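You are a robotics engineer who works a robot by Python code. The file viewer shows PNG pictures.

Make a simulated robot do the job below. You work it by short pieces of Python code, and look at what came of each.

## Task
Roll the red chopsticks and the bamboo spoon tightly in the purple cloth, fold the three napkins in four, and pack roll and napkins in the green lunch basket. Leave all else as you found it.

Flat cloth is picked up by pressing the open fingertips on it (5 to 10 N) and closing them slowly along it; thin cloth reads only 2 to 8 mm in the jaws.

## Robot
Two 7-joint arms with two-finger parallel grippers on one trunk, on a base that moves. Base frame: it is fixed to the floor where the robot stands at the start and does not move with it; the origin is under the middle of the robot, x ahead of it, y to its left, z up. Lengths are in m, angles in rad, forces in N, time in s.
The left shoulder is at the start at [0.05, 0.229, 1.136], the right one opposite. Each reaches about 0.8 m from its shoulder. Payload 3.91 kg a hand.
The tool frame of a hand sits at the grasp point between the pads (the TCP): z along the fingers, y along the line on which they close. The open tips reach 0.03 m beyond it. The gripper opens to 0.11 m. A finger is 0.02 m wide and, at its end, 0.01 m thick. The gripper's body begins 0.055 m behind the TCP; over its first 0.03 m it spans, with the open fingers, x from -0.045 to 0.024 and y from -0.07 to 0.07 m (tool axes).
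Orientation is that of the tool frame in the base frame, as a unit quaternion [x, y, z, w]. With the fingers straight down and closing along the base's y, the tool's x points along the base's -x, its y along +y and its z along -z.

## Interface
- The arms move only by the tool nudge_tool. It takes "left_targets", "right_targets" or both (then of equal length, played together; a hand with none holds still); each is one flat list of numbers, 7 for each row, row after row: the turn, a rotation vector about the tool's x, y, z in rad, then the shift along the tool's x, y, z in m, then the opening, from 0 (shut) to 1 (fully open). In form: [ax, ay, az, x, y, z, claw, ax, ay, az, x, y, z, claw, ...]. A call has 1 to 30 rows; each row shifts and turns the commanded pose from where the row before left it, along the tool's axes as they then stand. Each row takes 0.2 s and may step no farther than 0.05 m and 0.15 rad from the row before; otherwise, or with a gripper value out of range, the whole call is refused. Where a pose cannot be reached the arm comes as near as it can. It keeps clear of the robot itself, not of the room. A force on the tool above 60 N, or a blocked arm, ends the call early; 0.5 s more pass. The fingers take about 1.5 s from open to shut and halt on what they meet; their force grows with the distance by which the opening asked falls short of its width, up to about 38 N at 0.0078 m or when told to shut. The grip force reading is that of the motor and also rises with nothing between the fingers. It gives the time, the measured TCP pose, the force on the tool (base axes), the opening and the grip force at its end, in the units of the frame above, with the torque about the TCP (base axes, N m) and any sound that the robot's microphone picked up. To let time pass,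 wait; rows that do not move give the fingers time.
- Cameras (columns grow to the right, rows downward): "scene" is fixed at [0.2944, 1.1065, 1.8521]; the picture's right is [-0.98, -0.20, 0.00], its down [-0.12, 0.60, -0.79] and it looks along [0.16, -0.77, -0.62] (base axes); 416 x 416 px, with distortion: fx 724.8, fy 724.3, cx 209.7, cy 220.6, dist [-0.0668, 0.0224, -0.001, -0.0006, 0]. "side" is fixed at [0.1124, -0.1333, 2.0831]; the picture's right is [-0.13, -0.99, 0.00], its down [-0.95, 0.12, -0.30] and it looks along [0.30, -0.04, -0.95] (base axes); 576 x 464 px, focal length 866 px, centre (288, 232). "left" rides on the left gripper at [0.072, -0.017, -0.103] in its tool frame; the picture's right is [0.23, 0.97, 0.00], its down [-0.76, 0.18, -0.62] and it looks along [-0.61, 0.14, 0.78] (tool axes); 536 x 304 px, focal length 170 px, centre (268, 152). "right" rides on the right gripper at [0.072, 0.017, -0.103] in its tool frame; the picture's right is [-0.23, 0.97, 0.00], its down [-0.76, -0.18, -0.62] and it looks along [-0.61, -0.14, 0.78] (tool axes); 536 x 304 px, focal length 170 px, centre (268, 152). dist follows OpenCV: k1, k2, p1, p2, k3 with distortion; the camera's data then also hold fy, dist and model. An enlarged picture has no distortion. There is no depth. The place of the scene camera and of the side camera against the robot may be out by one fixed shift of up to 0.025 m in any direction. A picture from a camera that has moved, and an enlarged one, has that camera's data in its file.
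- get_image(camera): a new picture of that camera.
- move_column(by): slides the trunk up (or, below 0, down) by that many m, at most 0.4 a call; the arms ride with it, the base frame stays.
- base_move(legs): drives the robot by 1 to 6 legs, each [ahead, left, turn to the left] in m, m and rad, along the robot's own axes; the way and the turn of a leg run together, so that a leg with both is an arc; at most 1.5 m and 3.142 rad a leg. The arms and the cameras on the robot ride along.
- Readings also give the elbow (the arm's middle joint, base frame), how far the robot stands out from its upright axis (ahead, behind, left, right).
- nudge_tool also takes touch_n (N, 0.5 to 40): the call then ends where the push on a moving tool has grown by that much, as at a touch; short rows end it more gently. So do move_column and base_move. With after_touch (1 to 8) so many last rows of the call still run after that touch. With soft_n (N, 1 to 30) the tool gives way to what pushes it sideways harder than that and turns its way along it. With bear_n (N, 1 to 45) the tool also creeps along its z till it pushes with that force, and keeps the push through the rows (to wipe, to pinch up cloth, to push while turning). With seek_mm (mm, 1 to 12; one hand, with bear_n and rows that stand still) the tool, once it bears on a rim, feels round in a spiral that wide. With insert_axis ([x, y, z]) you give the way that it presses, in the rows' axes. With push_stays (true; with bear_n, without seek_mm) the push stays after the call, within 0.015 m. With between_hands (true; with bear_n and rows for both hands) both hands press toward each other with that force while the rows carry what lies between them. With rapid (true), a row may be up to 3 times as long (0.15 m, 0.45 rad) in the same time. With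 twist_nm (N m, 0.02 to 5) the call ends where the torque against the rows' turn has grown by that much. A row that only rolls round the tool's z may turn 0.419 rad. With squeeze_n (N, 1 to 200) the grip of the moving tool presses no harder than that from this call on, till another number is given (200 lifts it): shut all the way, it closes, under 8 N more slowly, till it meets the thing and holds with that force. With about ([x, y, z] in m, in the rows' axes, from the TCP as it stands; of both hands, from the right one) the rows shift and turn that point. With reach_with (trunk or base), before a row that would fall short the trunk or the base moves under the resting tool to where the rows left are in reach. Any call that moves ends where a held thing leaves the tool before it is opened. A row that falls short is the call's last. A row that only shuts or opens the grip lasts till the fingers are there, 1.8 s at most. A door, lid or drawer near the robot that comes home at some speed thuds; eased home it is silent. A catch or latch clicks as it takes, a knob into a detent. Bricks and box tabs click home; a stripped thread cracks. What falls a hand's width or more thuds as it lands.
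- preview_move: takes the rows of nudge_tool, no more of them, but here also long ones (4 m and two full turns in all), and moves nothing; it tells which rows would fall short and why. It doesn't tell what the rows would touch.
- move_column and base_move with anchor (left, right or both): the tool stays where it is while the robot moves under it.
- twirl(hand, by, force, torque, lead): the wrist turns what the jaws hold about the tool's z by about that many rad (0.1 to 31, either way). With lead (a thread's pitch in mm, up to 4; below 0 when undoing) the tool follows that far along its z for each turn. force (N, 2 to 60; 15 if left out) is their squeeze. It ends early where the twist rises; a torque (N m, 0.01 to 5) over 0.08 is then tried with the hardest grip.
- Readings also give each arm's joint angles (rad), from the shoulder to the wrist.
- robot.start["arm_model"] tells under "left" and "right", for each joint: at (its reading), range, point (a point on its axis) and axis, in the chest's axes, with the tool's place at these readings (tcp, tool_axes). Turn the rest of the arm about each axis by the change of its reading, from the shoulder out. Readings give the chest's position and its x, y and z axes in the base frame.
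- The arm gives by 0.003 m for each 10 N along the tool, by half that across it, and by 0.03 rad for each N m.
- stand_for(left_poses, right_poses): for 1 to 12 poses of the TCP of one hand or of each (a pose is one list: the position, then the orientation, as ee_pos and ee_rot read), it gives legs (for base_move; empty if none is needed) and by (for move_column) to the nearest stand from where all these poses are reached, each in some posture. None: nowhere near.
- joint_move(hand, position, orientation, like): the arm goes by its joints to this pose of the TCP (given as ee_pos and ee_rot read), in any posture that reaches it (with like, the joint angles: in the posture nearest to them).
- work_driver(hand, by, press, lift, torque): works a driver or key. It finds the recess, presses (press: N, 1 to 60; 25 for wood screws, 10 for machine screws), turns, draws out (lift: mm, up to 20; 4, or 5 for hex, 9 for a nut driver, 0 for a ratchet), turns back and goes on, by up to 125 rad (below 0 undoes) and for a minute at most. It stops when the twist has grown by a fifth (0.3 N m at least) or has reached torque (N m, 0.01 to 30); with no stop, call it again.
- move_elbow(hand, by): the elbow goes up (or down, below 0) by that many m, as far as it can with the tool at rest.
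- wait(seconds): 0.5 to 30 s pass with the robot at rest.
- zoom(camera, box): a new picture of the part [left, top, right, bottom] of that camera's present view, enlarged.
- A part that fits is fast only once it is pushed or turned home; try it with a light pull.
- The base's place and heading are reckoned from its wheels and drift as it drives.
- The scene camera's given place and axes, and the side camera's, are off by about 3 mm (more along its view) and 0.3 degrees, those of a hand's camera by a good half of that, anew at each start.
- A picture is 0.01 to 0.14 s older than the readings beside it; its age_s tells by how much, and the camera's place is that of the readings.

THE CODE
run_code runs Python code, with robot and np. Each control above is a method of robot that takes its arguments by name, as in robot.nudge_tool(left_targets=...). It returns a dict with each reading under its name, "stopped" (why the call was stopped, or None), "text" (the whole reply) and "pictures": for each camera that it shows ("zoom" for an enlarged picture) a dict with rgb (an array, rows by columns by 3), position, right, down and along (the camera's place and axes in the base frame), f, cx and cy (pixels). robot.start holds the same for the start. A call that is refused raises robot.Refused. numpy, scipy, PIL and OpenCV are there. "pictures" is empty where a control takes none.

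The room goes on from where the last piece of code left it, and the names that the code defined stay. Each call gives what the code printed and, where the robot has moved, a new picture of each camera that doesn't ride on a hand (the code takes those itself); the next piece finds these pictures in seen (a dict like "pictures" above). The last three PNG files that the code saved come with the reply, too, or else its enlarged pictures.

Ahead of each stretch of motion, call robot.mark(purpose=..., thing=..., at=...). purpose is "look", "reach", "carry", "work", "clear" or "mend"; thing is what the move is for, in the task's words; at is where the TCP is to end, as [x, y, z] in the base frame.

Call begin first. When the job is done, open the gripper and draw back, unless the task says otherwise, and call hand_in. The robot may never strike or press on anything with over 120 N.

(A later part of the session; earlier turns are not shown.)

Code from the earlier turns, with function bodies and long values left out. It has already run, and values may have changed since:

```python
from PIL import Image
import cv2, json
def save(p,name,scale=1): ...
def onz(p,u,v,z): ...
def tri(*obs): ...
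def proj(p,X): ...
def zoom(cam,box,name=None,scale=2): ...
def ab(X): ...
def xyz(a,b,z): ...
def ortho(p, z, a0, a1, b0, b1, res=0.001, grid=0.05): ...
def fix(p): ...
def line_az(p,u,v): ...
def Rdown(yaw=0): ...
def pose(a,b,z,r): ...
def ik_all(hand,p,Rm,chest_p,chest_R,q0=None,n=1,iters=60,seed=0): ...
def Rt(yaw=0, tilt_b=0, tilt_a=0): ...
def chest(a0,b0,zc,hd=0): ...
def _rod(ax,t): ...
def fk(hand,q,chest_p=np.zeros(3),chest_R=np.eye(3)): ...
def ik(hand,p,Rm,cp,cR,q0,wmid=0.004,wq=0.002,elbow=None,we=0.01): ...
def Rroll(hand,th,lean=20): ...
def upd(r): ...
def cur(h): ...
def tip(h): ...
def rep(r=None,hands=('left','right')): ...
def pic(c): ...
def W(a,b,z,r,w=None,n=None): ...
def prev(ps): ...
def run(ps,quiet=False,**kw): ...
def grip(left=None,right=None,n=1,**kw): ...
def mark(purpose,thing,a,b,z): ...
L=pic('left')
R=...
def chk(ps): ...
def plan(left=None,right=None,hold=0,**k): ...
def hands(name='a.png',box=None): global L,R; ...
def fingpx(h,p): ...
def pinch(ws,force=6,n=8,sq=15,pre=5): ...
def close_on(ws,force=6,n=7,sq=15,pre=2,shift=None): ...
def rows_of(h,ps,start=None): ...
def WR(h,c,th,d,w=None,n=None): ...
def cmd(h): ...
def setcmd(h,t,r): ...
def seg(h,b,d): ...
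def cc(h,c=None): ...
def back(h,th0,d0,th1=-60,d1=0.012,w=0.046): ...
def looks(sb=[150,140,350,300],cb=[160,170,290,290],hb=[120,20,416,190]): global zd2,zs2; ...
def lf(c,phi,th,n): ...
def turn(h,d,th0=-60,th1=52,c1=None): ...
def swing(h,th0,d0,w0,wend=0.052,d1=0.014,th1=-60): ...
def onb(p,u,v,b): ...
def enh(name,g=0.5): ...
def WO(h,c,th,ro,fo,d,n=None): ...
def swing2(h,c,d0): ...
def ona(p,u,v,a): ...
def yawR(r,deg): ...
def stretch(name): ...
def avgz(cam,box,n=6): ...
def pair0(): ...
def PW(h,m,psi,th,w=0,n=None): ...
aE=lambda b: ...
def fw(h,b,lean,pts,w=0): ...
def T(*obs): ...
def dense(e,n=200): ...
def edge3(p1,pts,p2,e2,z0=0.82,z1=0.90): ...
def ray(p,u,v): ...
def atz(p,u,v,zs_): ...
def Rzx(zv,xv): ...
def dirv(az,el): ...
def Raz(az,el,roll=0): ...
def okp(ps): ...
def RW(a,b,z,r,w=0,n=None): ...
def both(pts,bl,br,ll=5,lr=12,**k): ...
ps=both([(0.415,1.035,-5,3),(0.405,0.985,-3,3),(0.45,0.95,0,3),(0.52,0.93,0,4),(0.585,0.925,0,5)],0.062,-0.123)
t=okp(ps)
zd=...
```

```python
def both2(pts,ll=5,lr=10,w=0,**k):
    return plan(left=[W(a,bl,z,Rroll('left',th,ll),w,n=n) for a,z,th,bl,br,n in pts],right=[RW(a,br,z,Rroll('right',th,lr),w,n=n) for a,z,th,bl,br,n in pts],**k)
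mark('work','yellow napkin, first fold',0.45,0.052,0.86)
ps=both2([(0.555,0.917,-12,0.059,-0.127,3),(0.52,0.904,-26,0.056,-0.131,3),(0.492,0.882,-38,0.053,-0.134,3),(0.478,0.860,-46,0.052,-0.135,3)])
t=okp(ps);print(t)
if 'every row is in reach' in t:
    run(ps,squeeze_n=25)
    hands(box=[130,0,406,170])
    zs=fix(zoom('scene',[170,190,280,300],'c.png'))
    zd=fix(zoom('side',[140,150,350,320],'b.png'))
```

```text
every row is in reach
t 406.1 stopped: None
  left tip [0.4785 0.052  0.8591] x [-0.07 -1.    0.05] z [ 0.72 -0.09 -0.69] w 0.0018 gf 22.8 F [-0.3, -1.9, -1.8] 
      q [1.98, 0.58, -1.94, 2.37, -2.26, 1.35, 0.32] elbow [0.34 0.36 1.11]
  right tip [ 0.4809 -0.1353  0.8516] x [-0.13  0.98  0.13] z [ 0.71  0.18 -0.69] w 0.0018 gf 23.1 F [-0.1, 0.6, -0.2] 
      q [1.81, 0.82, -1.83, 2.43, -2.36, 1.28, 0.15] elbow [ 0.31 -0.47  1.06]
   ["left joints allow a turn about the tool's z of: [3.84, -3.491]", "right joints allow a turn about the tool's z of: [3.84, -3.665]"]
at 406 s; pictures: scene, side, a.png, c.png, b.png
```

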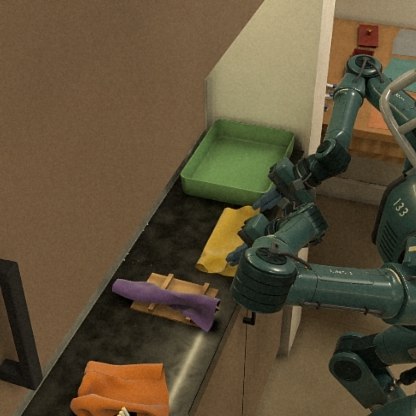

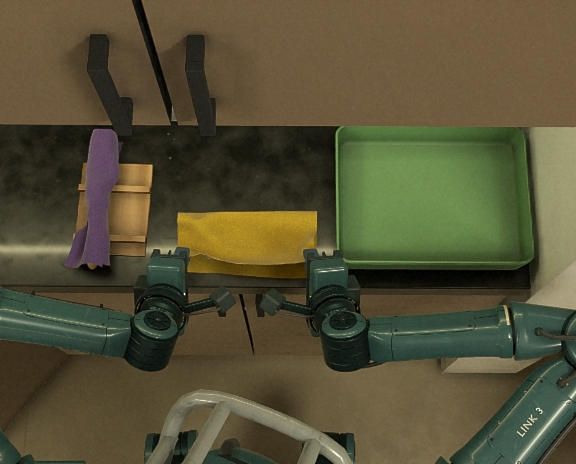

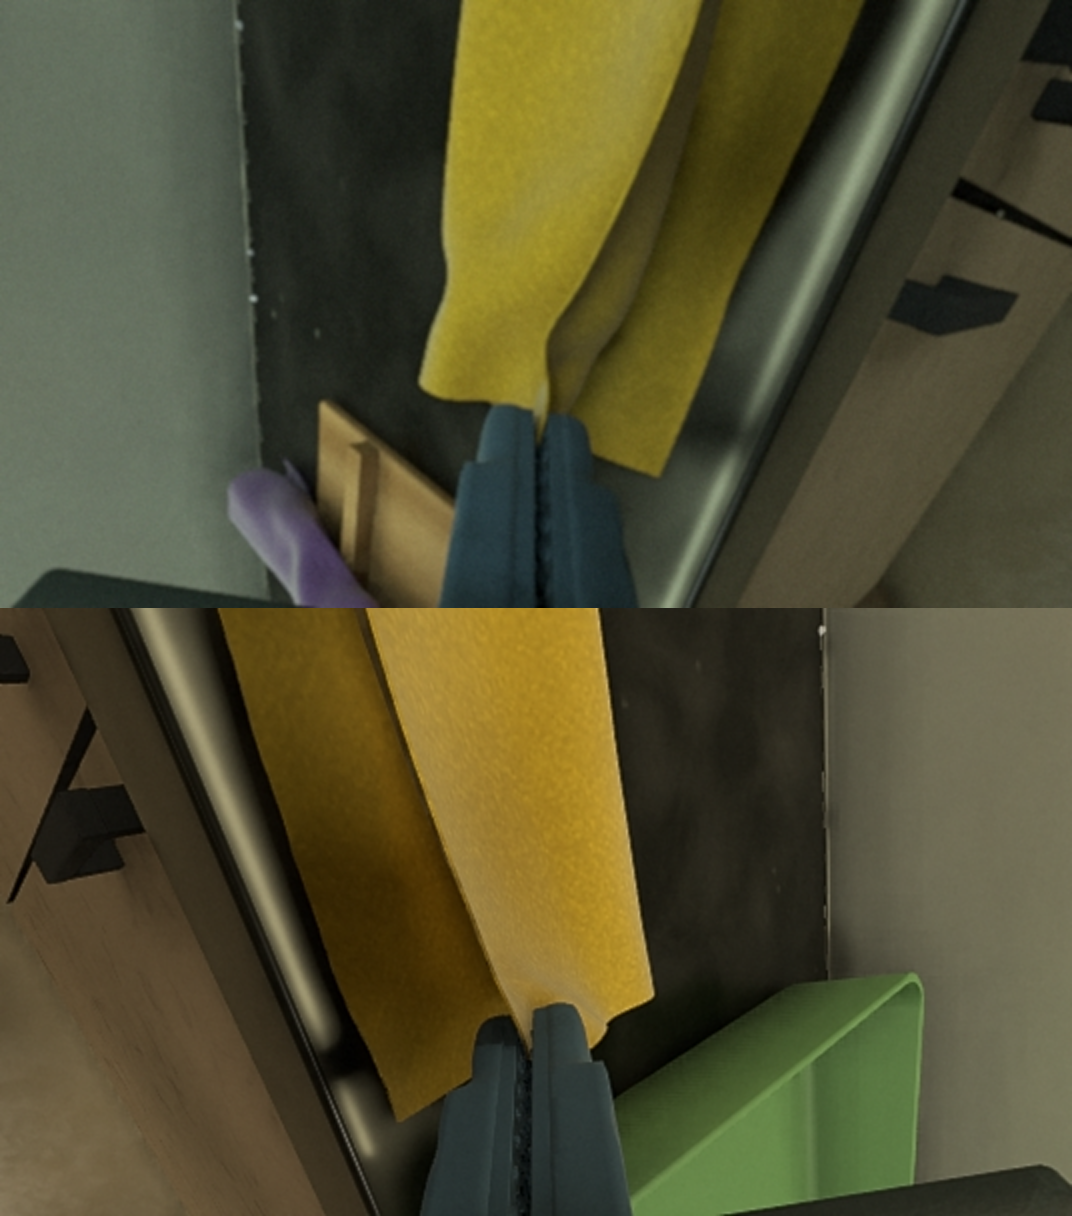

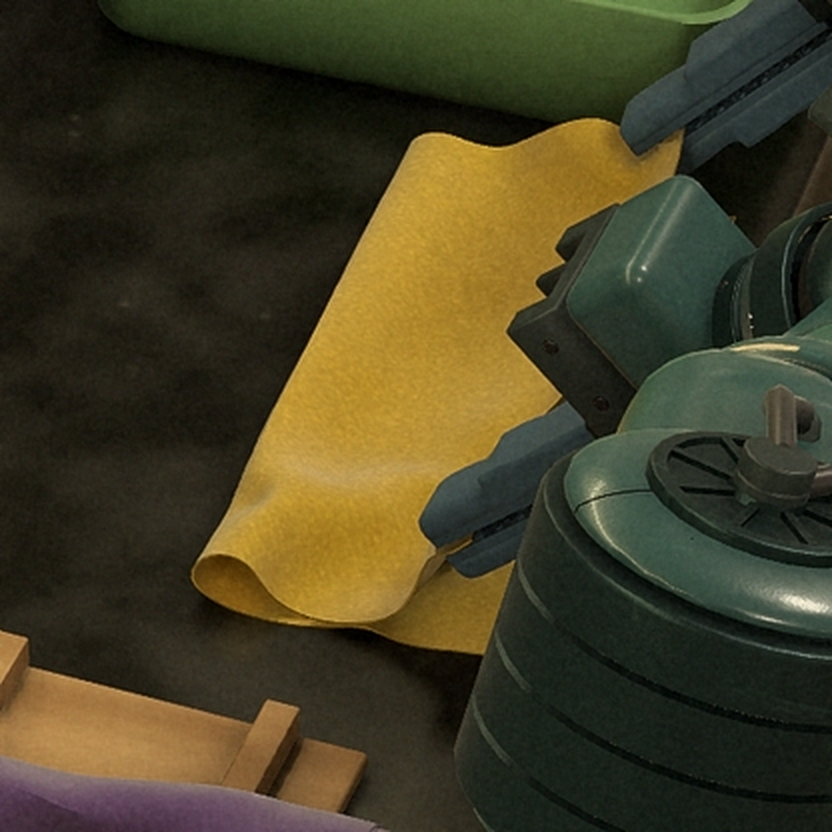

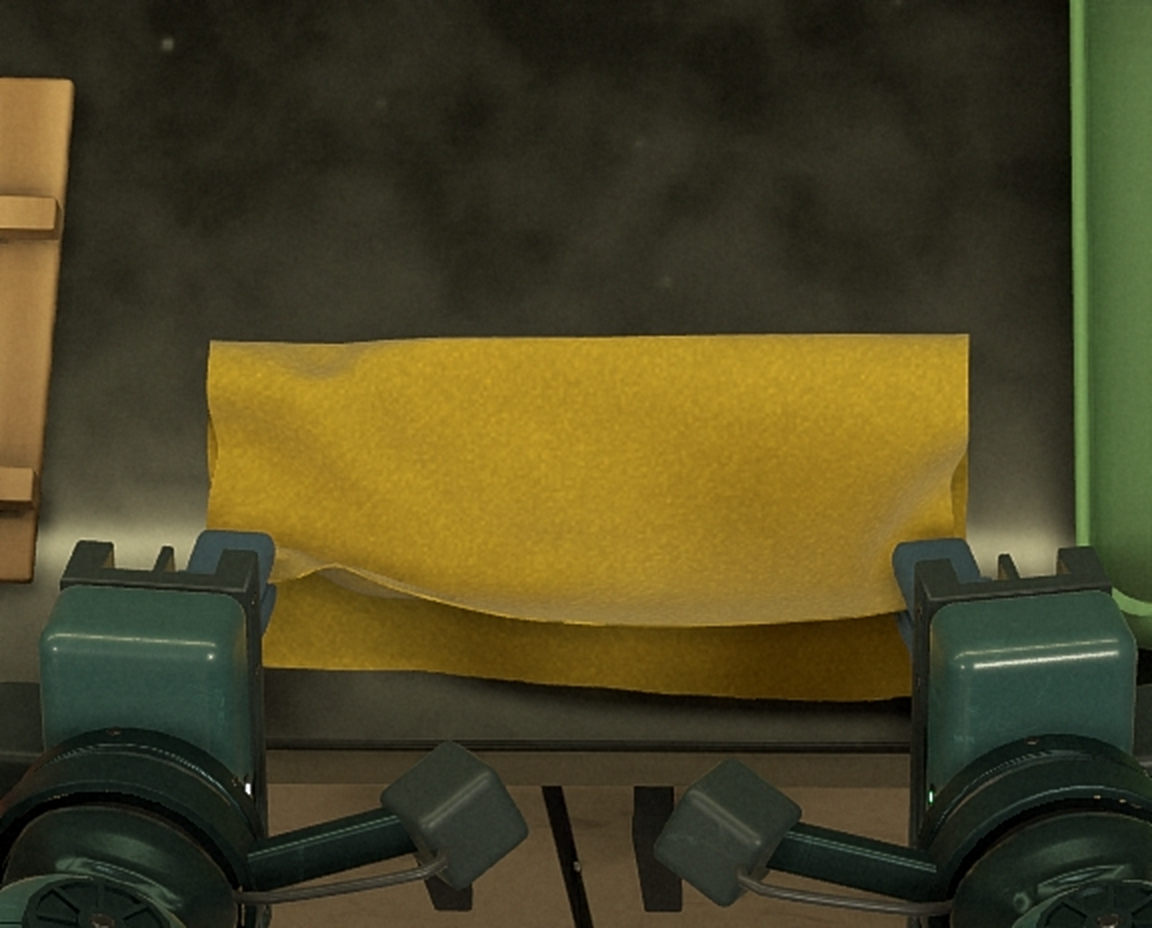

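```python
print(atz(L,659,477,0.826),atz(R,399,513,0.8175))
print('fold',atz(zd,210,341,0.834),atz(zd,968,334,0.834),'lower edge',atz(zd,280,668,0.826),atz(zd,860,701,0.826),'upper edge',atz(zd,650,626,0.86),atz(zd,335,568,0.865))
```

```text
[array([0.4603, 0.0596, 0.826 ])] [array([ 0.4549, -0.1483,  0.8175])]
fold [array([0.5507, 0.0651, 0.834 ])] [array([ 0.5528, -0.1476,  0.834 ])] lower edge [array([0.4581, 0.0432, 0.826 ])] [array([ 0.4487, -0.117 ,  0.826 ])] upper edge [array([ 0.4609, -0.0601,  0.86  ])] [array([0.4757, 0.0248, 0.865 ])]
at 406 s; pictures: none, as the robot has not moved
```

```python
def prof(p,pts,b):
    P=np.array([onb(p,u/2,v/2,b) for u,v in pts]);print(np.round(P[:,[0,2]],3).tolist(),'len',np.round(np.linalg.norm(np.diff(P,axis=0),axis=1).sum(),4));return P
prof(zs,[(192,575),(200,560),(220,554),(245,566),(275,598),(310,617),(360,622),(400,612),(422,580),(440,555),(470,540)],0.063)
prof(zs,[(192,575),(200,593),(225,607),(300,622),(370,630),(430,648),(487,653)],0.063)
```

```text
[[0.549, 0.835], [0.547, 0.841], [0.541, 0.845], [0.533, 0.842], [0.525, 0.833], [0.514, 0.829], [0.499, 0.831], [0.488, 0.838], [0.482, 0.852], [0.476, 0.863], [0.468, 0.87]] len 0.113
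[[0.549, 0.835], [0.547, 0.828], [0.54, 0.825], [0.517, 0.826], [0.496, 0.829], [0.479, 0.827], [0.462, 0.83]] len 0.0926
at 406 s; pictures: none, as the robot has not moved
```

```python
mark('work','yellow napkin, first fold',0.443,0.052,0.862)
ps=plan(left=[W(0.469,0.052,0.843,Rroll('left',-54,5),0,n=4)],right=[RW(0.466,-0.136,0.843,Rroll('right',-52,10),0,n=4)])
t=okp(ps);print(t)
if 'every row is in reach' in t:
    run(ps,squeeze_n=25)
    grip(left=0.012,right=0.012)
    hands(box=[130,0,406,170])
    zs=fix(zoom('scene',[170,190,280,300],'c.png'))
    zd=fix(zoom('side',[140,150,350,320],'b.png'))
```

```text
every row is in reach
t 407.6 stopped: None
  left tip [0.4695 0.051  0.8433] x [-0.07 -1.    0.06] z [ 0.81 -0.09 -0.58] w 0.0018 gf 23.3 F [-0.4, -2.4, -1.7] 
      q [1.9, 0.53, -2.02, 2.45, -2.54, 1.48, 0.49] elbow [0.35 0.34 1.09]
  right tip [ 0.4695 -0.1353  0.8343] x [-0.13  0.98  0.11] z [ 0.77  0.17 -0.61] w 0.0018 gf 23.2 F [0.1, 0.4, -0.1] 
      q [1.72, 0.79, -1.9, 2.5, -2.62, 1.38, 0.26] elbow [ 0.32 -0.47  1.04]
   ["left joints allow a turn about the tool's z of: [4.189, -3.142]", "right joints allow a turn about the tool's z of: [3.491, -3.84]"]
t 408.2 stopped: None
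  left tip [0.4695 0.051  0.8433] x [-0.07 -1.    0.06] z [ 0.81 -0.09 -0.58] w 0.0119 gf 0.1 F [-0.7, -2.1, -1.7] 
      q [1.9, 0.53, -2.02, 2.45, -2.54, 1.48, 0.49] elbow [0.35 0.34 1.09]
  right tip [ 0.4694 -0.1354  0.8343] x [-0.13  0.99  0.1 ] z [ 0.77  0.17 -0.61] w 0.0117 gf 0.0 F [0.1, 0.9, -0.3] 
      q [1.72, 0.79, -1.9, 2.5, -2.62, 1.39, 0.26] elbow [ 0.32 -0.46  1.03]
   ["left joints allow a turn about the tool's z of: [4.189, -3.142]", "right joints allow a turn about the tool's z of: [3.491, -3.84]"]
at 408 s; pictures: scene, side, a.png, c.png, b.png
```

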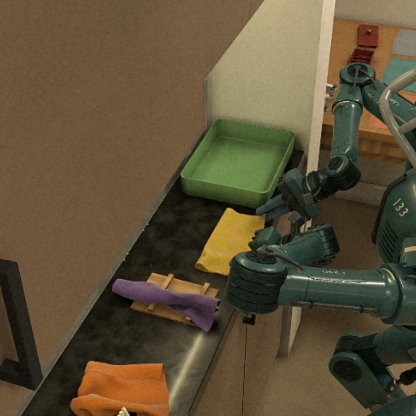

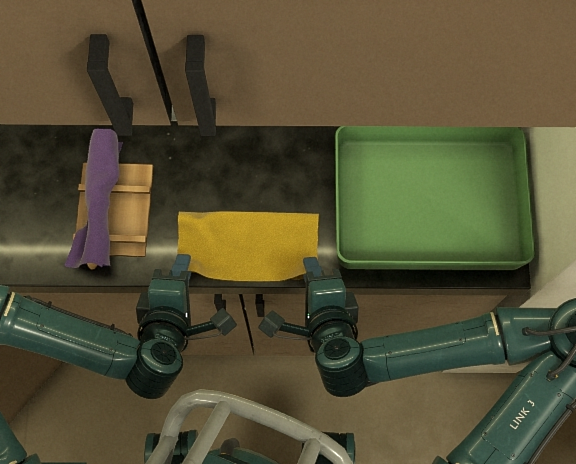

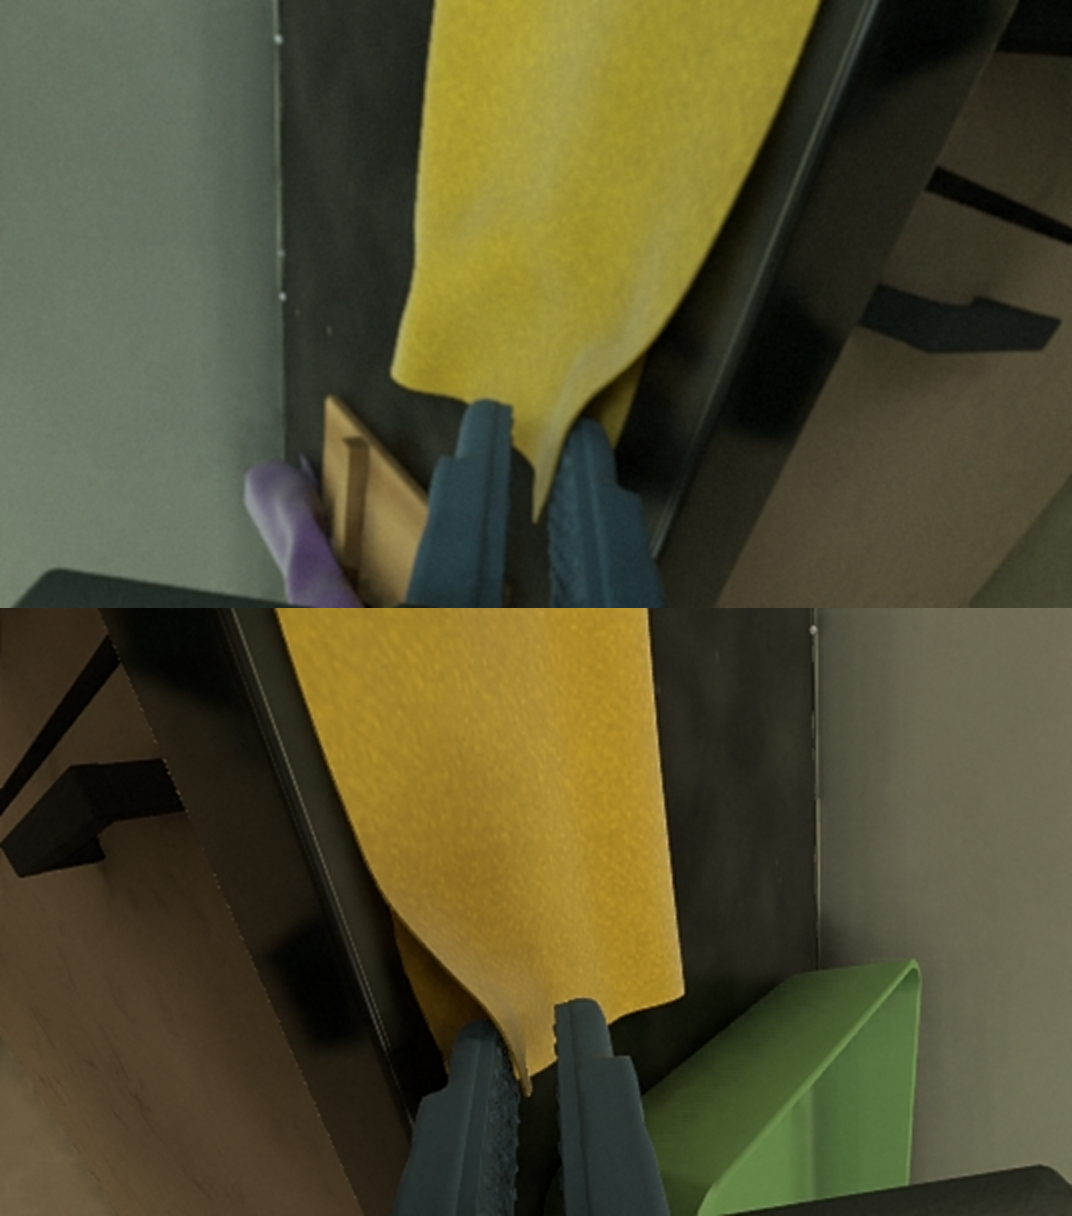

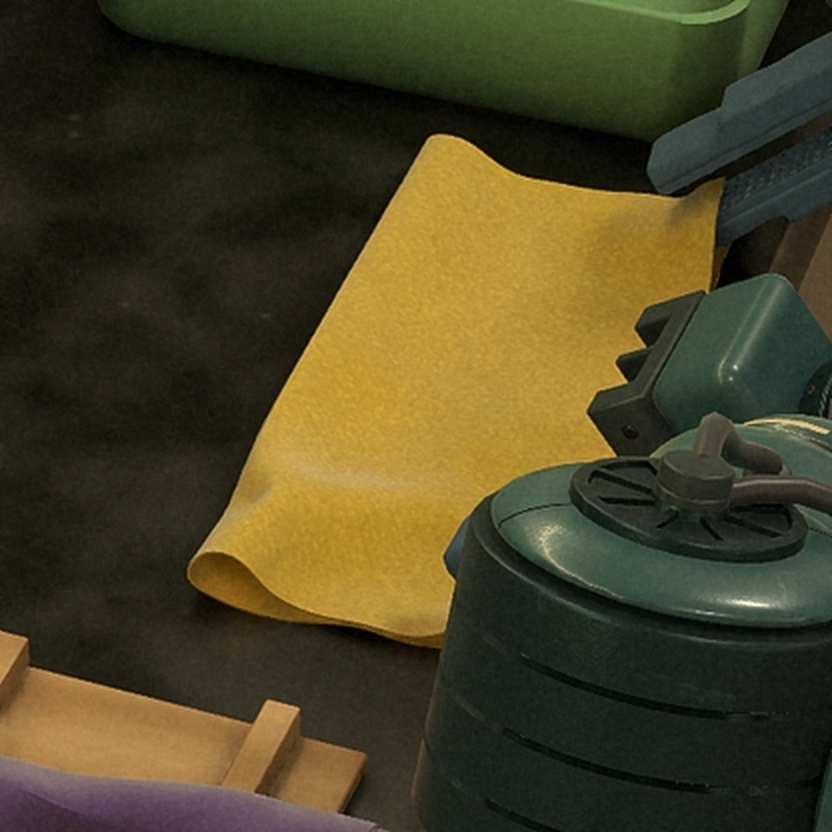

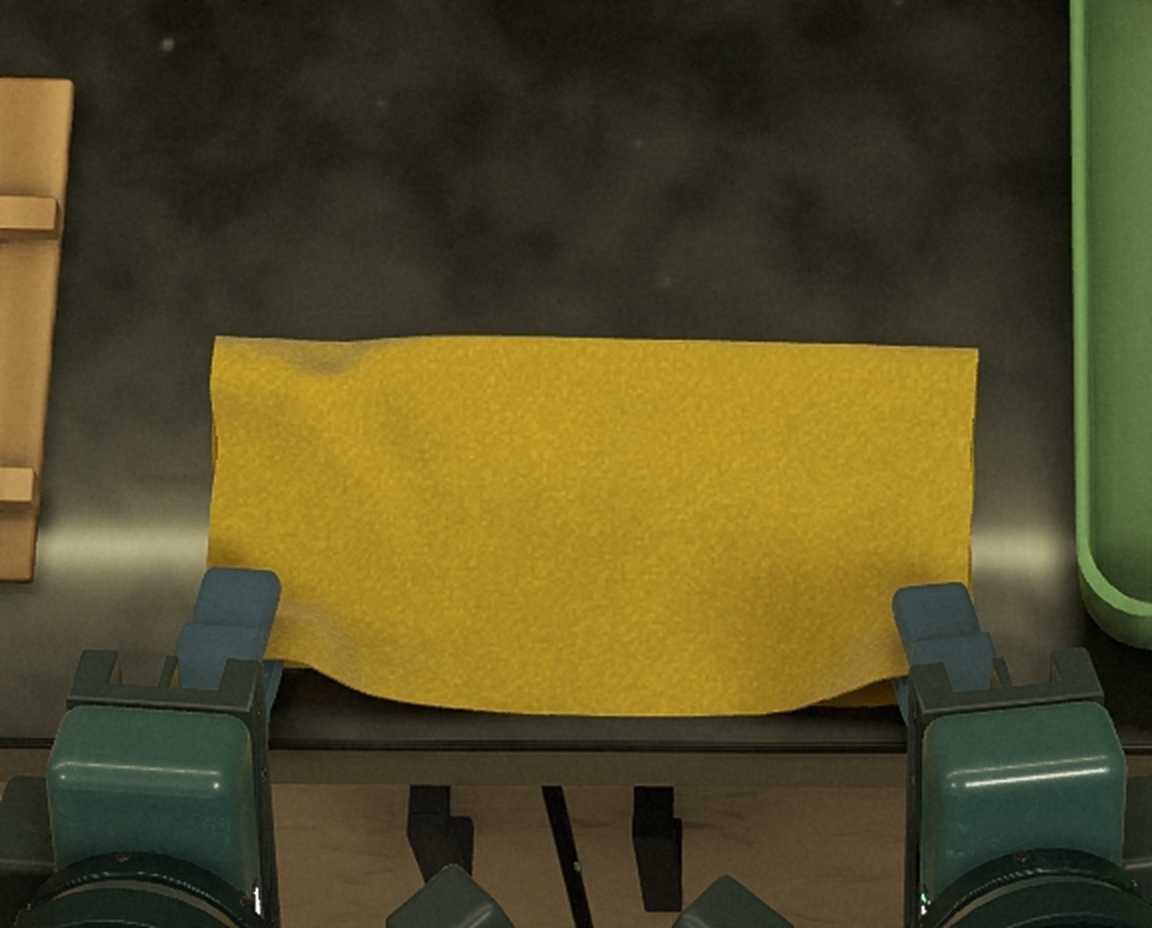

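```python
mark('reach','yellow napkin, middle of the halved strip',0.505,-0.043,0.89)
ps=plan(left=[W(0.445,0.056,0.845,Rroll('left',-44,5),0.014,n=4),W(0.44,0.05,0.88,yawR(Rroll('left',-30,3),15),0.03,n=3),W(0.48,-0.01,0.90,yawR(Rroll('left',-10,0),55),0.04,n=6),W(0.503,-0.043,0.875,Rt(np.pi),0.04,n=6)],
        right=[RW(0.442,-0.138,0.846,Rroll('right',-42,10),0.014,n=4),RW(0.435,-0.15,0.90,Rroll('right',-30,15),0.02,n=3),RW(0.46,-0.21,0.96,Raz(66,52),0.04,n=6),RW(0.47,-0.22,0.97,Raz(62,48),0.04,n=6)])
t=okp(ps);print(t)
if 'every row is in reach' in t:
    run(ps)
    hands()
    zs=fix(zoom('scene',[170,190,280,300],'c.png'))
    zd=fix(zoom('side',[140,150,350,320],'b.png'))
```

```text
right hand would fall short: row 3 (row 3: joint 4 at its end (1 is at the shoulder); short by 0.007 m and 0.035 rad; another posture of the arm reaches the last pose; with reach_with the robot looks for a place from which the rows are in reach)
at 408 s; pictures: scene, side
```

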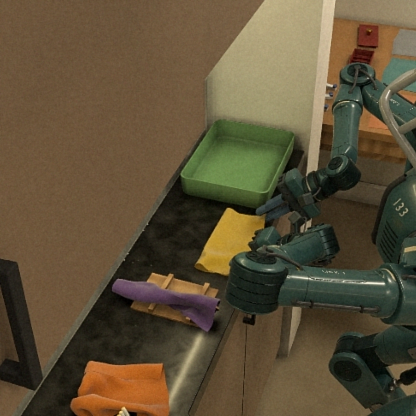

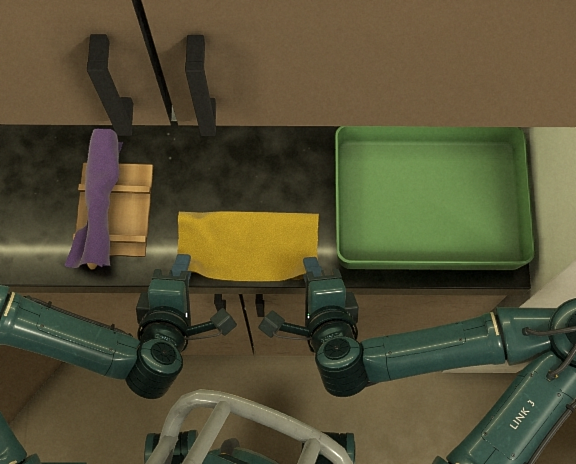

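```python
ps=plan(left=[W(0.445,0.056,0.846,Rroll('left',-42,5),0.014,n=4),W(0.44,0.05,0.88,yawR(Rroll('left',-30,3),15),0.03,n=3),W(0.48,-0.01,0.90,yawR(Rroll('left',-10,0),55),0.04,n=6),W(0.503,-0.043,0.875,Rt(np.pi),0.04,n=6)],
        right=[RW(0.444,-0.138,0.847,Rroll('right',-35,6),0.014,n=4),RW(0.438,-0.15,0.90,Rroll('right',-24,12),0.02,n=3),RW(0.46,-0.21,0.96,Raz(66,55),0.04,n=6),RW(0.47,-0.22,0.97,Raz(62,50),0.04,n=6)])
t=okp(ps);print(t)
if 'every row is in reach' in t:
    run(ps)
    hands()
    zs=fix(zoom('scene',[170,190,280,300],'c.png'))
    zd=fix(zoom('side',[140,150,350,320],'b.png'))
```

```text
every row is in reach
t 412.9 stopped: None
  left tip [ 0.5036 -0.0426  0.874 ] x [ 1.    0.   -0.01] z [-0.01  0.   -1.  ] w 0.0403 gf 0.0 F [-0.7, -0.2, 0.3] 
      q [1.88, 0.17, -1.71, 1.41, -1.25, 1.54, 1.22] elbow [0.38 0.23 1.1 ]
  right tip [ 0.4725 -0.2216  0.9611] x [0.36 0.67 0.65] z [ 0.3   0.57 -0.76] w 0.0396 gf 0.0 F [0.4, 0.2, -0.6] 
      q [1.86, 1.26, -1.48, 2.05, -1.14, 1.17, -0.25] elbow [ 0.2  -0.55  1.04]
   ["left joints allow a turn about the tool's z of: [4.189, -2.269]", "right joints allow a turn about the tool's z of: [3.316, -2.793]"]
at 413 s; pictures: scene, side, a.png, c.png, b.png
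```

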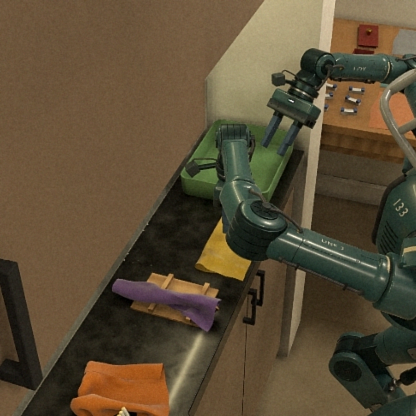

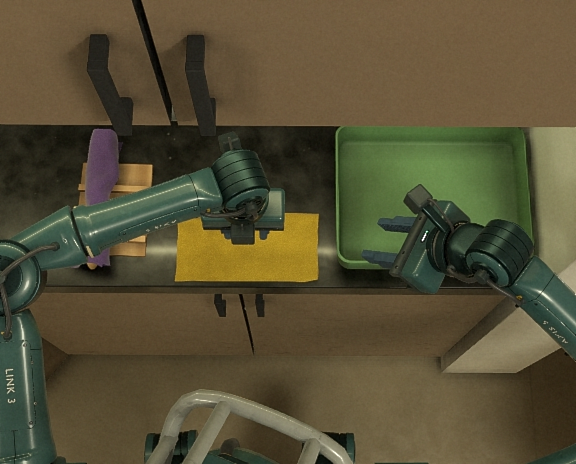

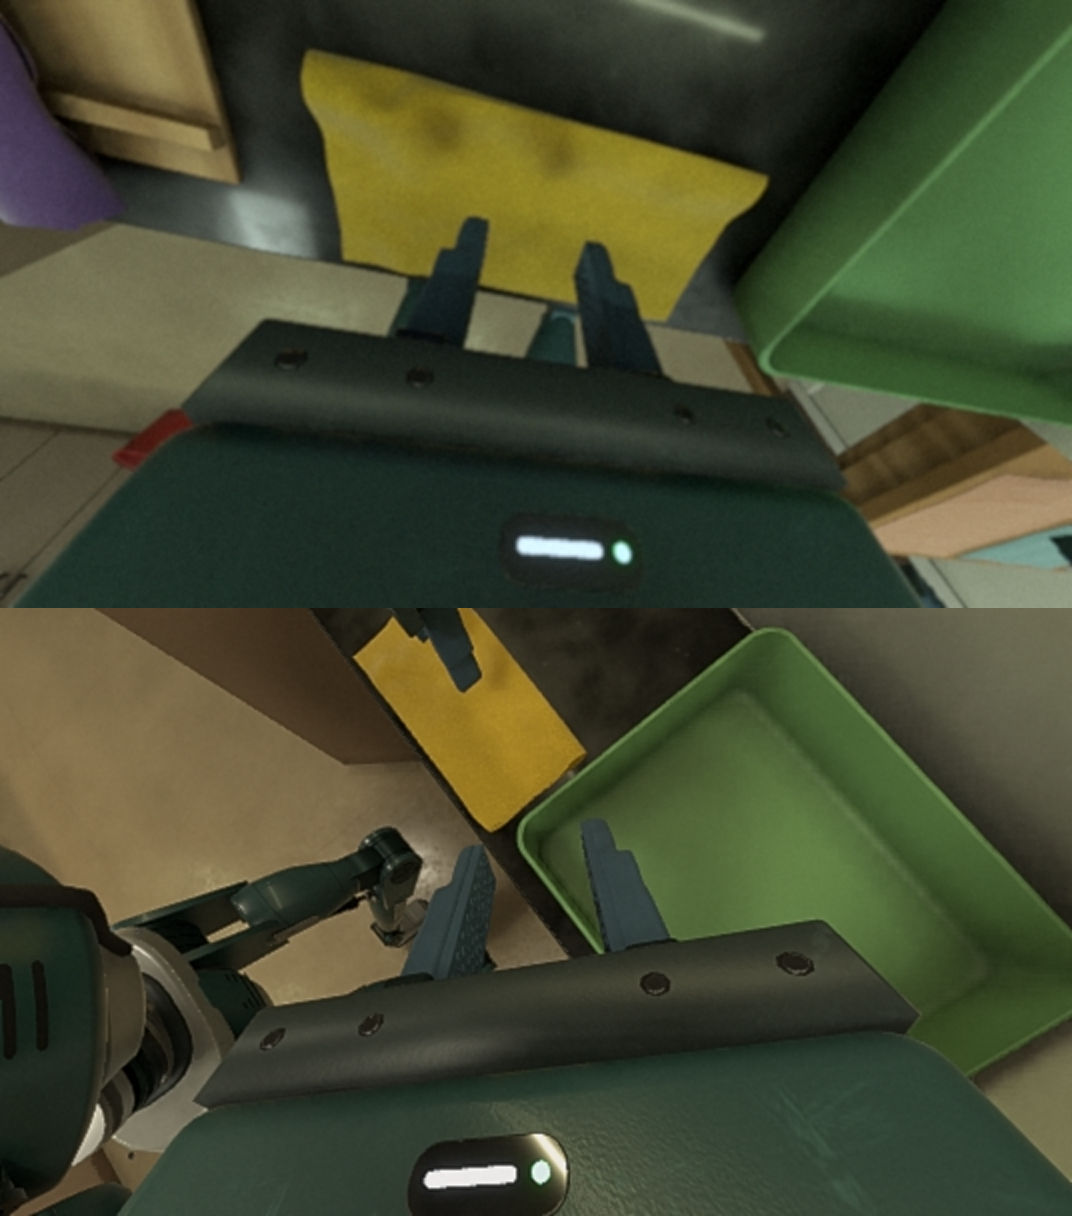

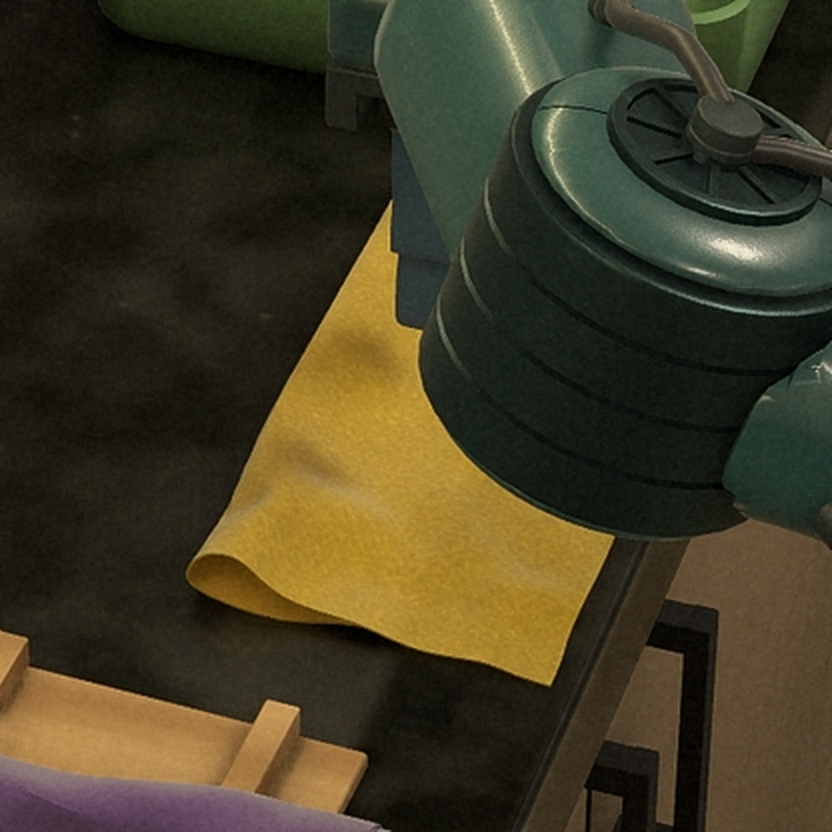

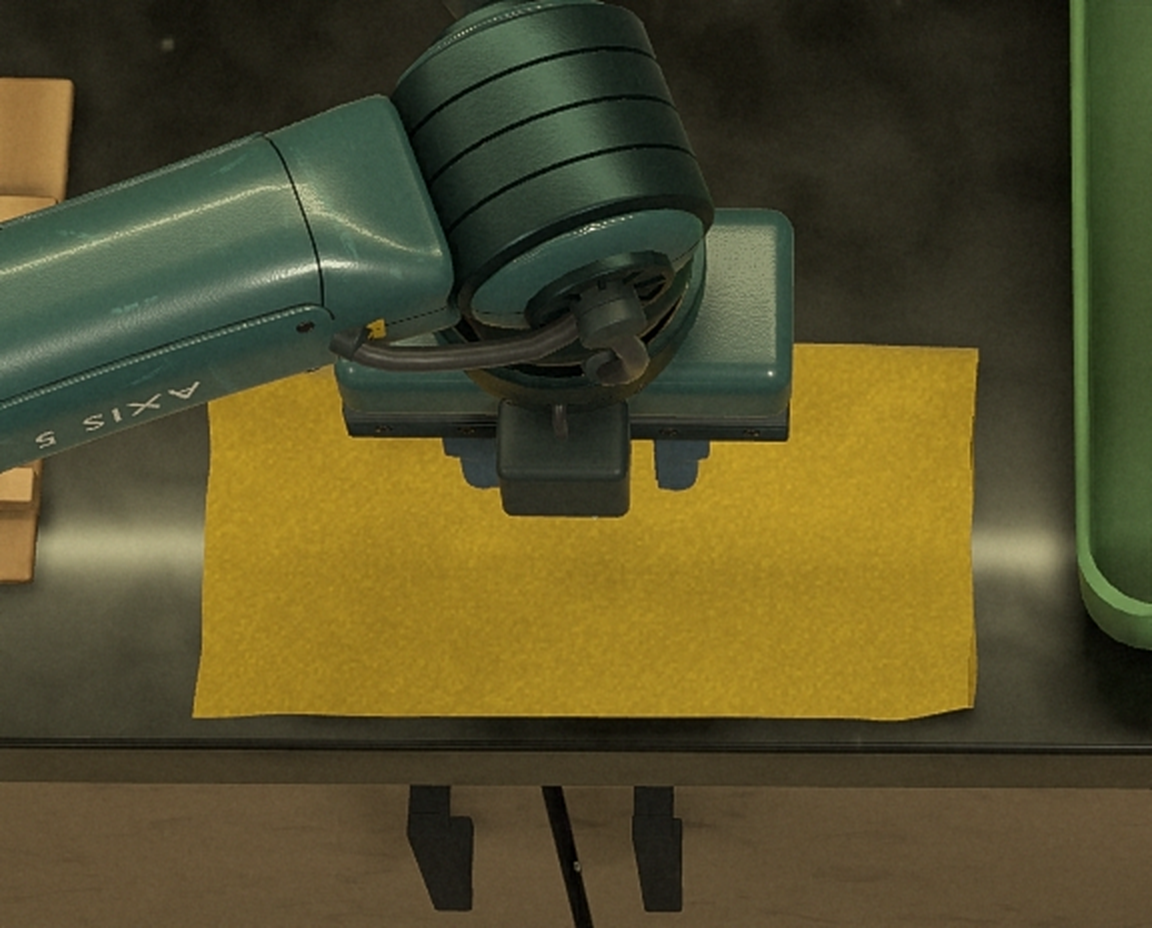

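```python
print(atz(L,307,50,0.836),atz(L,768,180,0.836),atz(L,343,260,0.828),atz(L,668,319,0.828))
print(atz(zd,216,337,0.836),atz(zd,978,349,0.836),atz(zd,193,717,0.828),atz(zd,973,708,0.828))
print('finger',atz(zd,676,490,0.874),atz(zd,655,485,0.874))
```

```text
[array([0.5492, 0.0642, 0.836 ])] [array([ 0.5472, -0.1506,  0.836 ])] [array([0.4422, 0.0654, 0.828 ])] [array([ 0.4452, -0.1511,  0.828 ])]
[array([0.5512, 0.0632, 0.836 ])] [array([ 0.5477, -0.1503,  0.836 ])] [array([0.4437, 0.0664, 0.828 ])] [array([ 0.4462, -0.1481,  0.828 ])]
finger [array([ 0.495 , -0.0672,  0.874 ])] [array([ 0.4964, -0.0615,  0.874 ])]
at 413 s; pictures: none, as the robot has not moved
```

```python
mark('work','yellow napkin, second fold',0.505,-0.043,0.858)
ps=plan(left=[W(0.505,-0.043,0.831,Rt(np.pi),0.04,n=5)])
run(ps)
close_on({'left':0.04},force=6,n=9,sq=20)
hands()
zs=fix(zoom('scene',[170,190,280,300],'c.png'))
zd=fix(zoom('side',[140,150,350,320],'b.png'))
```

```text
t 414.6 stopped: None
  left tip [ 0.5047 -0.0431  0.831 ] x [ 1. -0.  0.] z [ 0.  0. -1.] w 0.0403 gf 0.1 F [-0.6, -0.2, 0.1] 
      q [1.82, 0.17, -1.75, 1.44, -1.31, 1.46, 1.24] elbow [0.39 0.23 1.08]
   ["left joints allow a turn about the tool's z of: [4.189, -2.269]"]
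t 419.4 stopped: None
  left tip [ 0.5047 -0.0437  0.8263] x [ 1.   -0.    0.01] z [ 0.01  0.   -1.  ] w 0.002 gf 18.6 F [-0.8, 0.4, 6.2] 
      q [1.81, 0.17, -1.76, 1.45, -1.32, 1.45, 1.24] elbow [0.39 0.23 1.07]
   ["left joints allow a turn about the tool's z of: [4.189, -2.269]"]
at 419 s; pictures: scene, side, a.png, c.png, b.png
```

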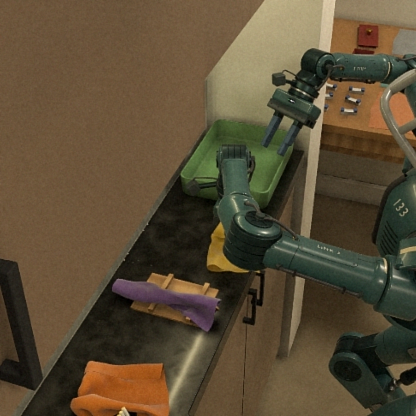

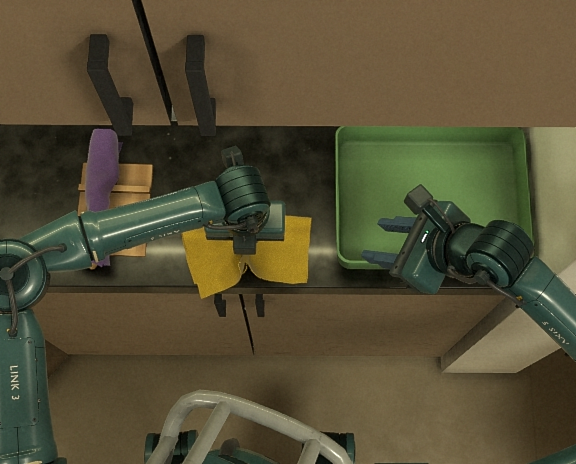

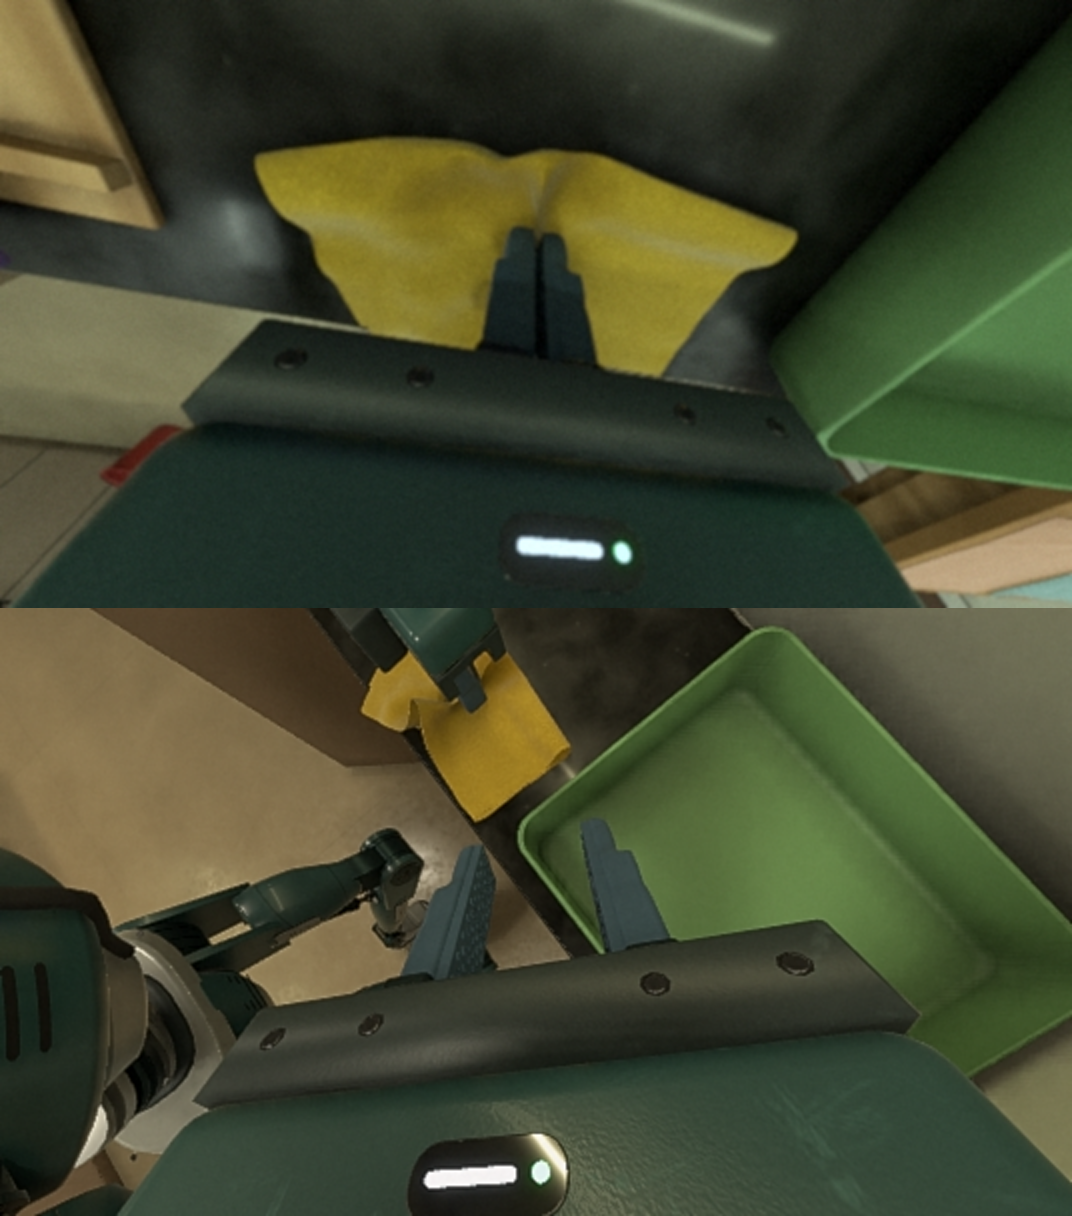

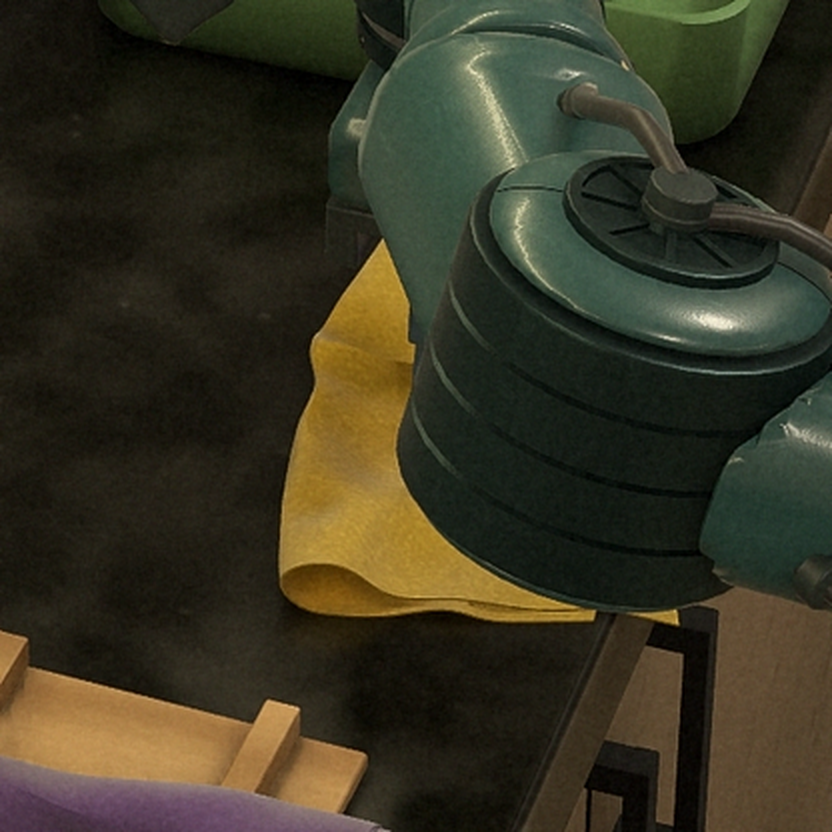

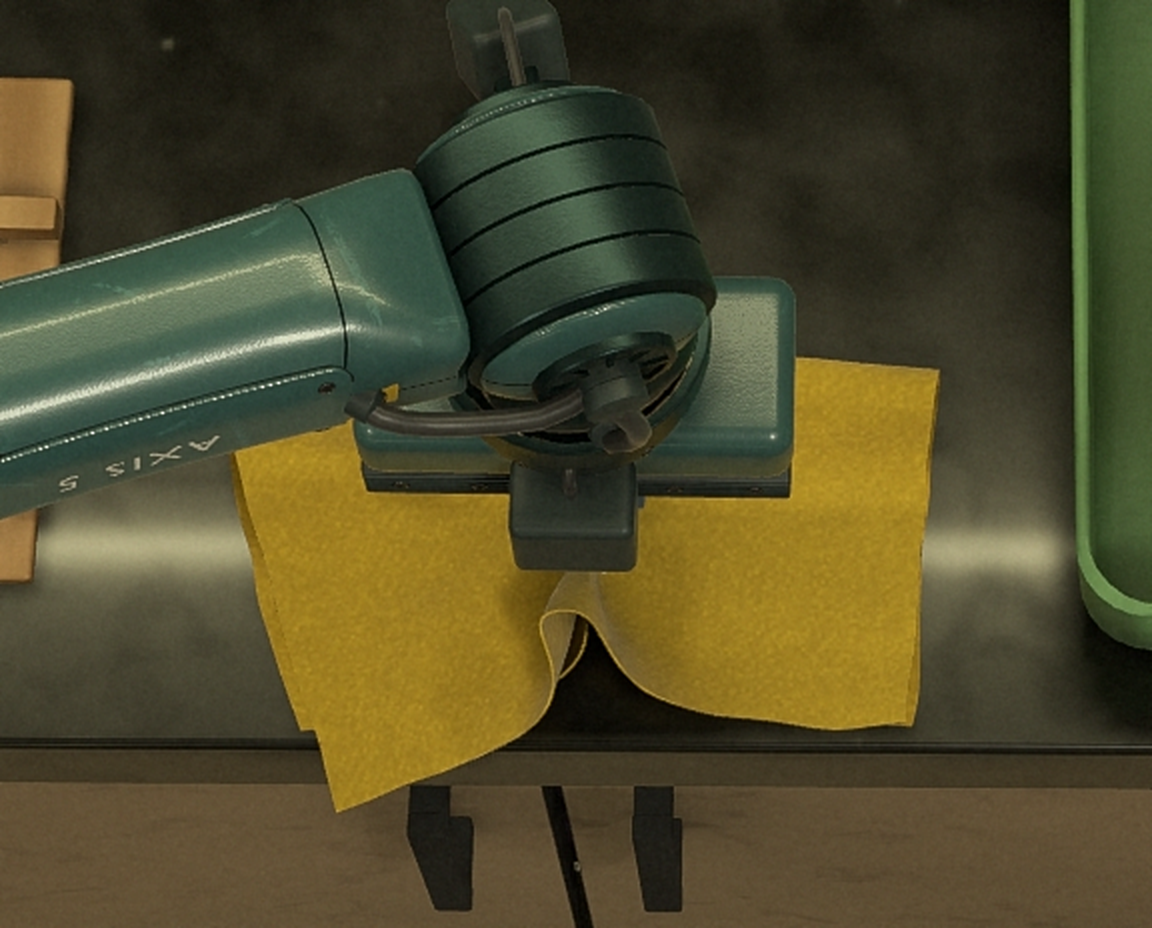

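```python
mark('work','yellow napkin, second fold',0.51,-0.043,0.97)
ps=plan(left=[W(0.510,-0.043,0.868,Rt(np.pi),0,n=6)])
run(ps,squeeze_n=20)
L=pic('left');R=zoom('right',[150,0,310,120]);Image.fromarray(np.vstack([cv2.resize(p['rgb'],None,fx=2,fy=2,interpolation=cv2.INTER_CUBIC) for p in(L,R)])).save('a.png');enh('a.png',0.7)
zs=fix(zoom('scene',[170,190,280,300],'c.png'))
zd=fix(zoom('side',[170,190,320,310],'b.png'))
```

```text
t 421.4 stopped: None
  left tip [ 0.5104 -0.0421  0.8671] x [ 1.   -0.01 -0.  ] z [-0. -0. -1.] w 0.002 gf 19.8 F [-0.4, -0.2, 0.2] 
      q [1.86, 0.16, -1.71, 1.4, -1.27, 1.53, 1.2] elbow [0.38 0.23 1.09]
   ["left joints allow a turn about the tool's z of: [4.189, -2.269]"]
at 421 s; pictures: scene, side, a.png, c.png, b.png
```

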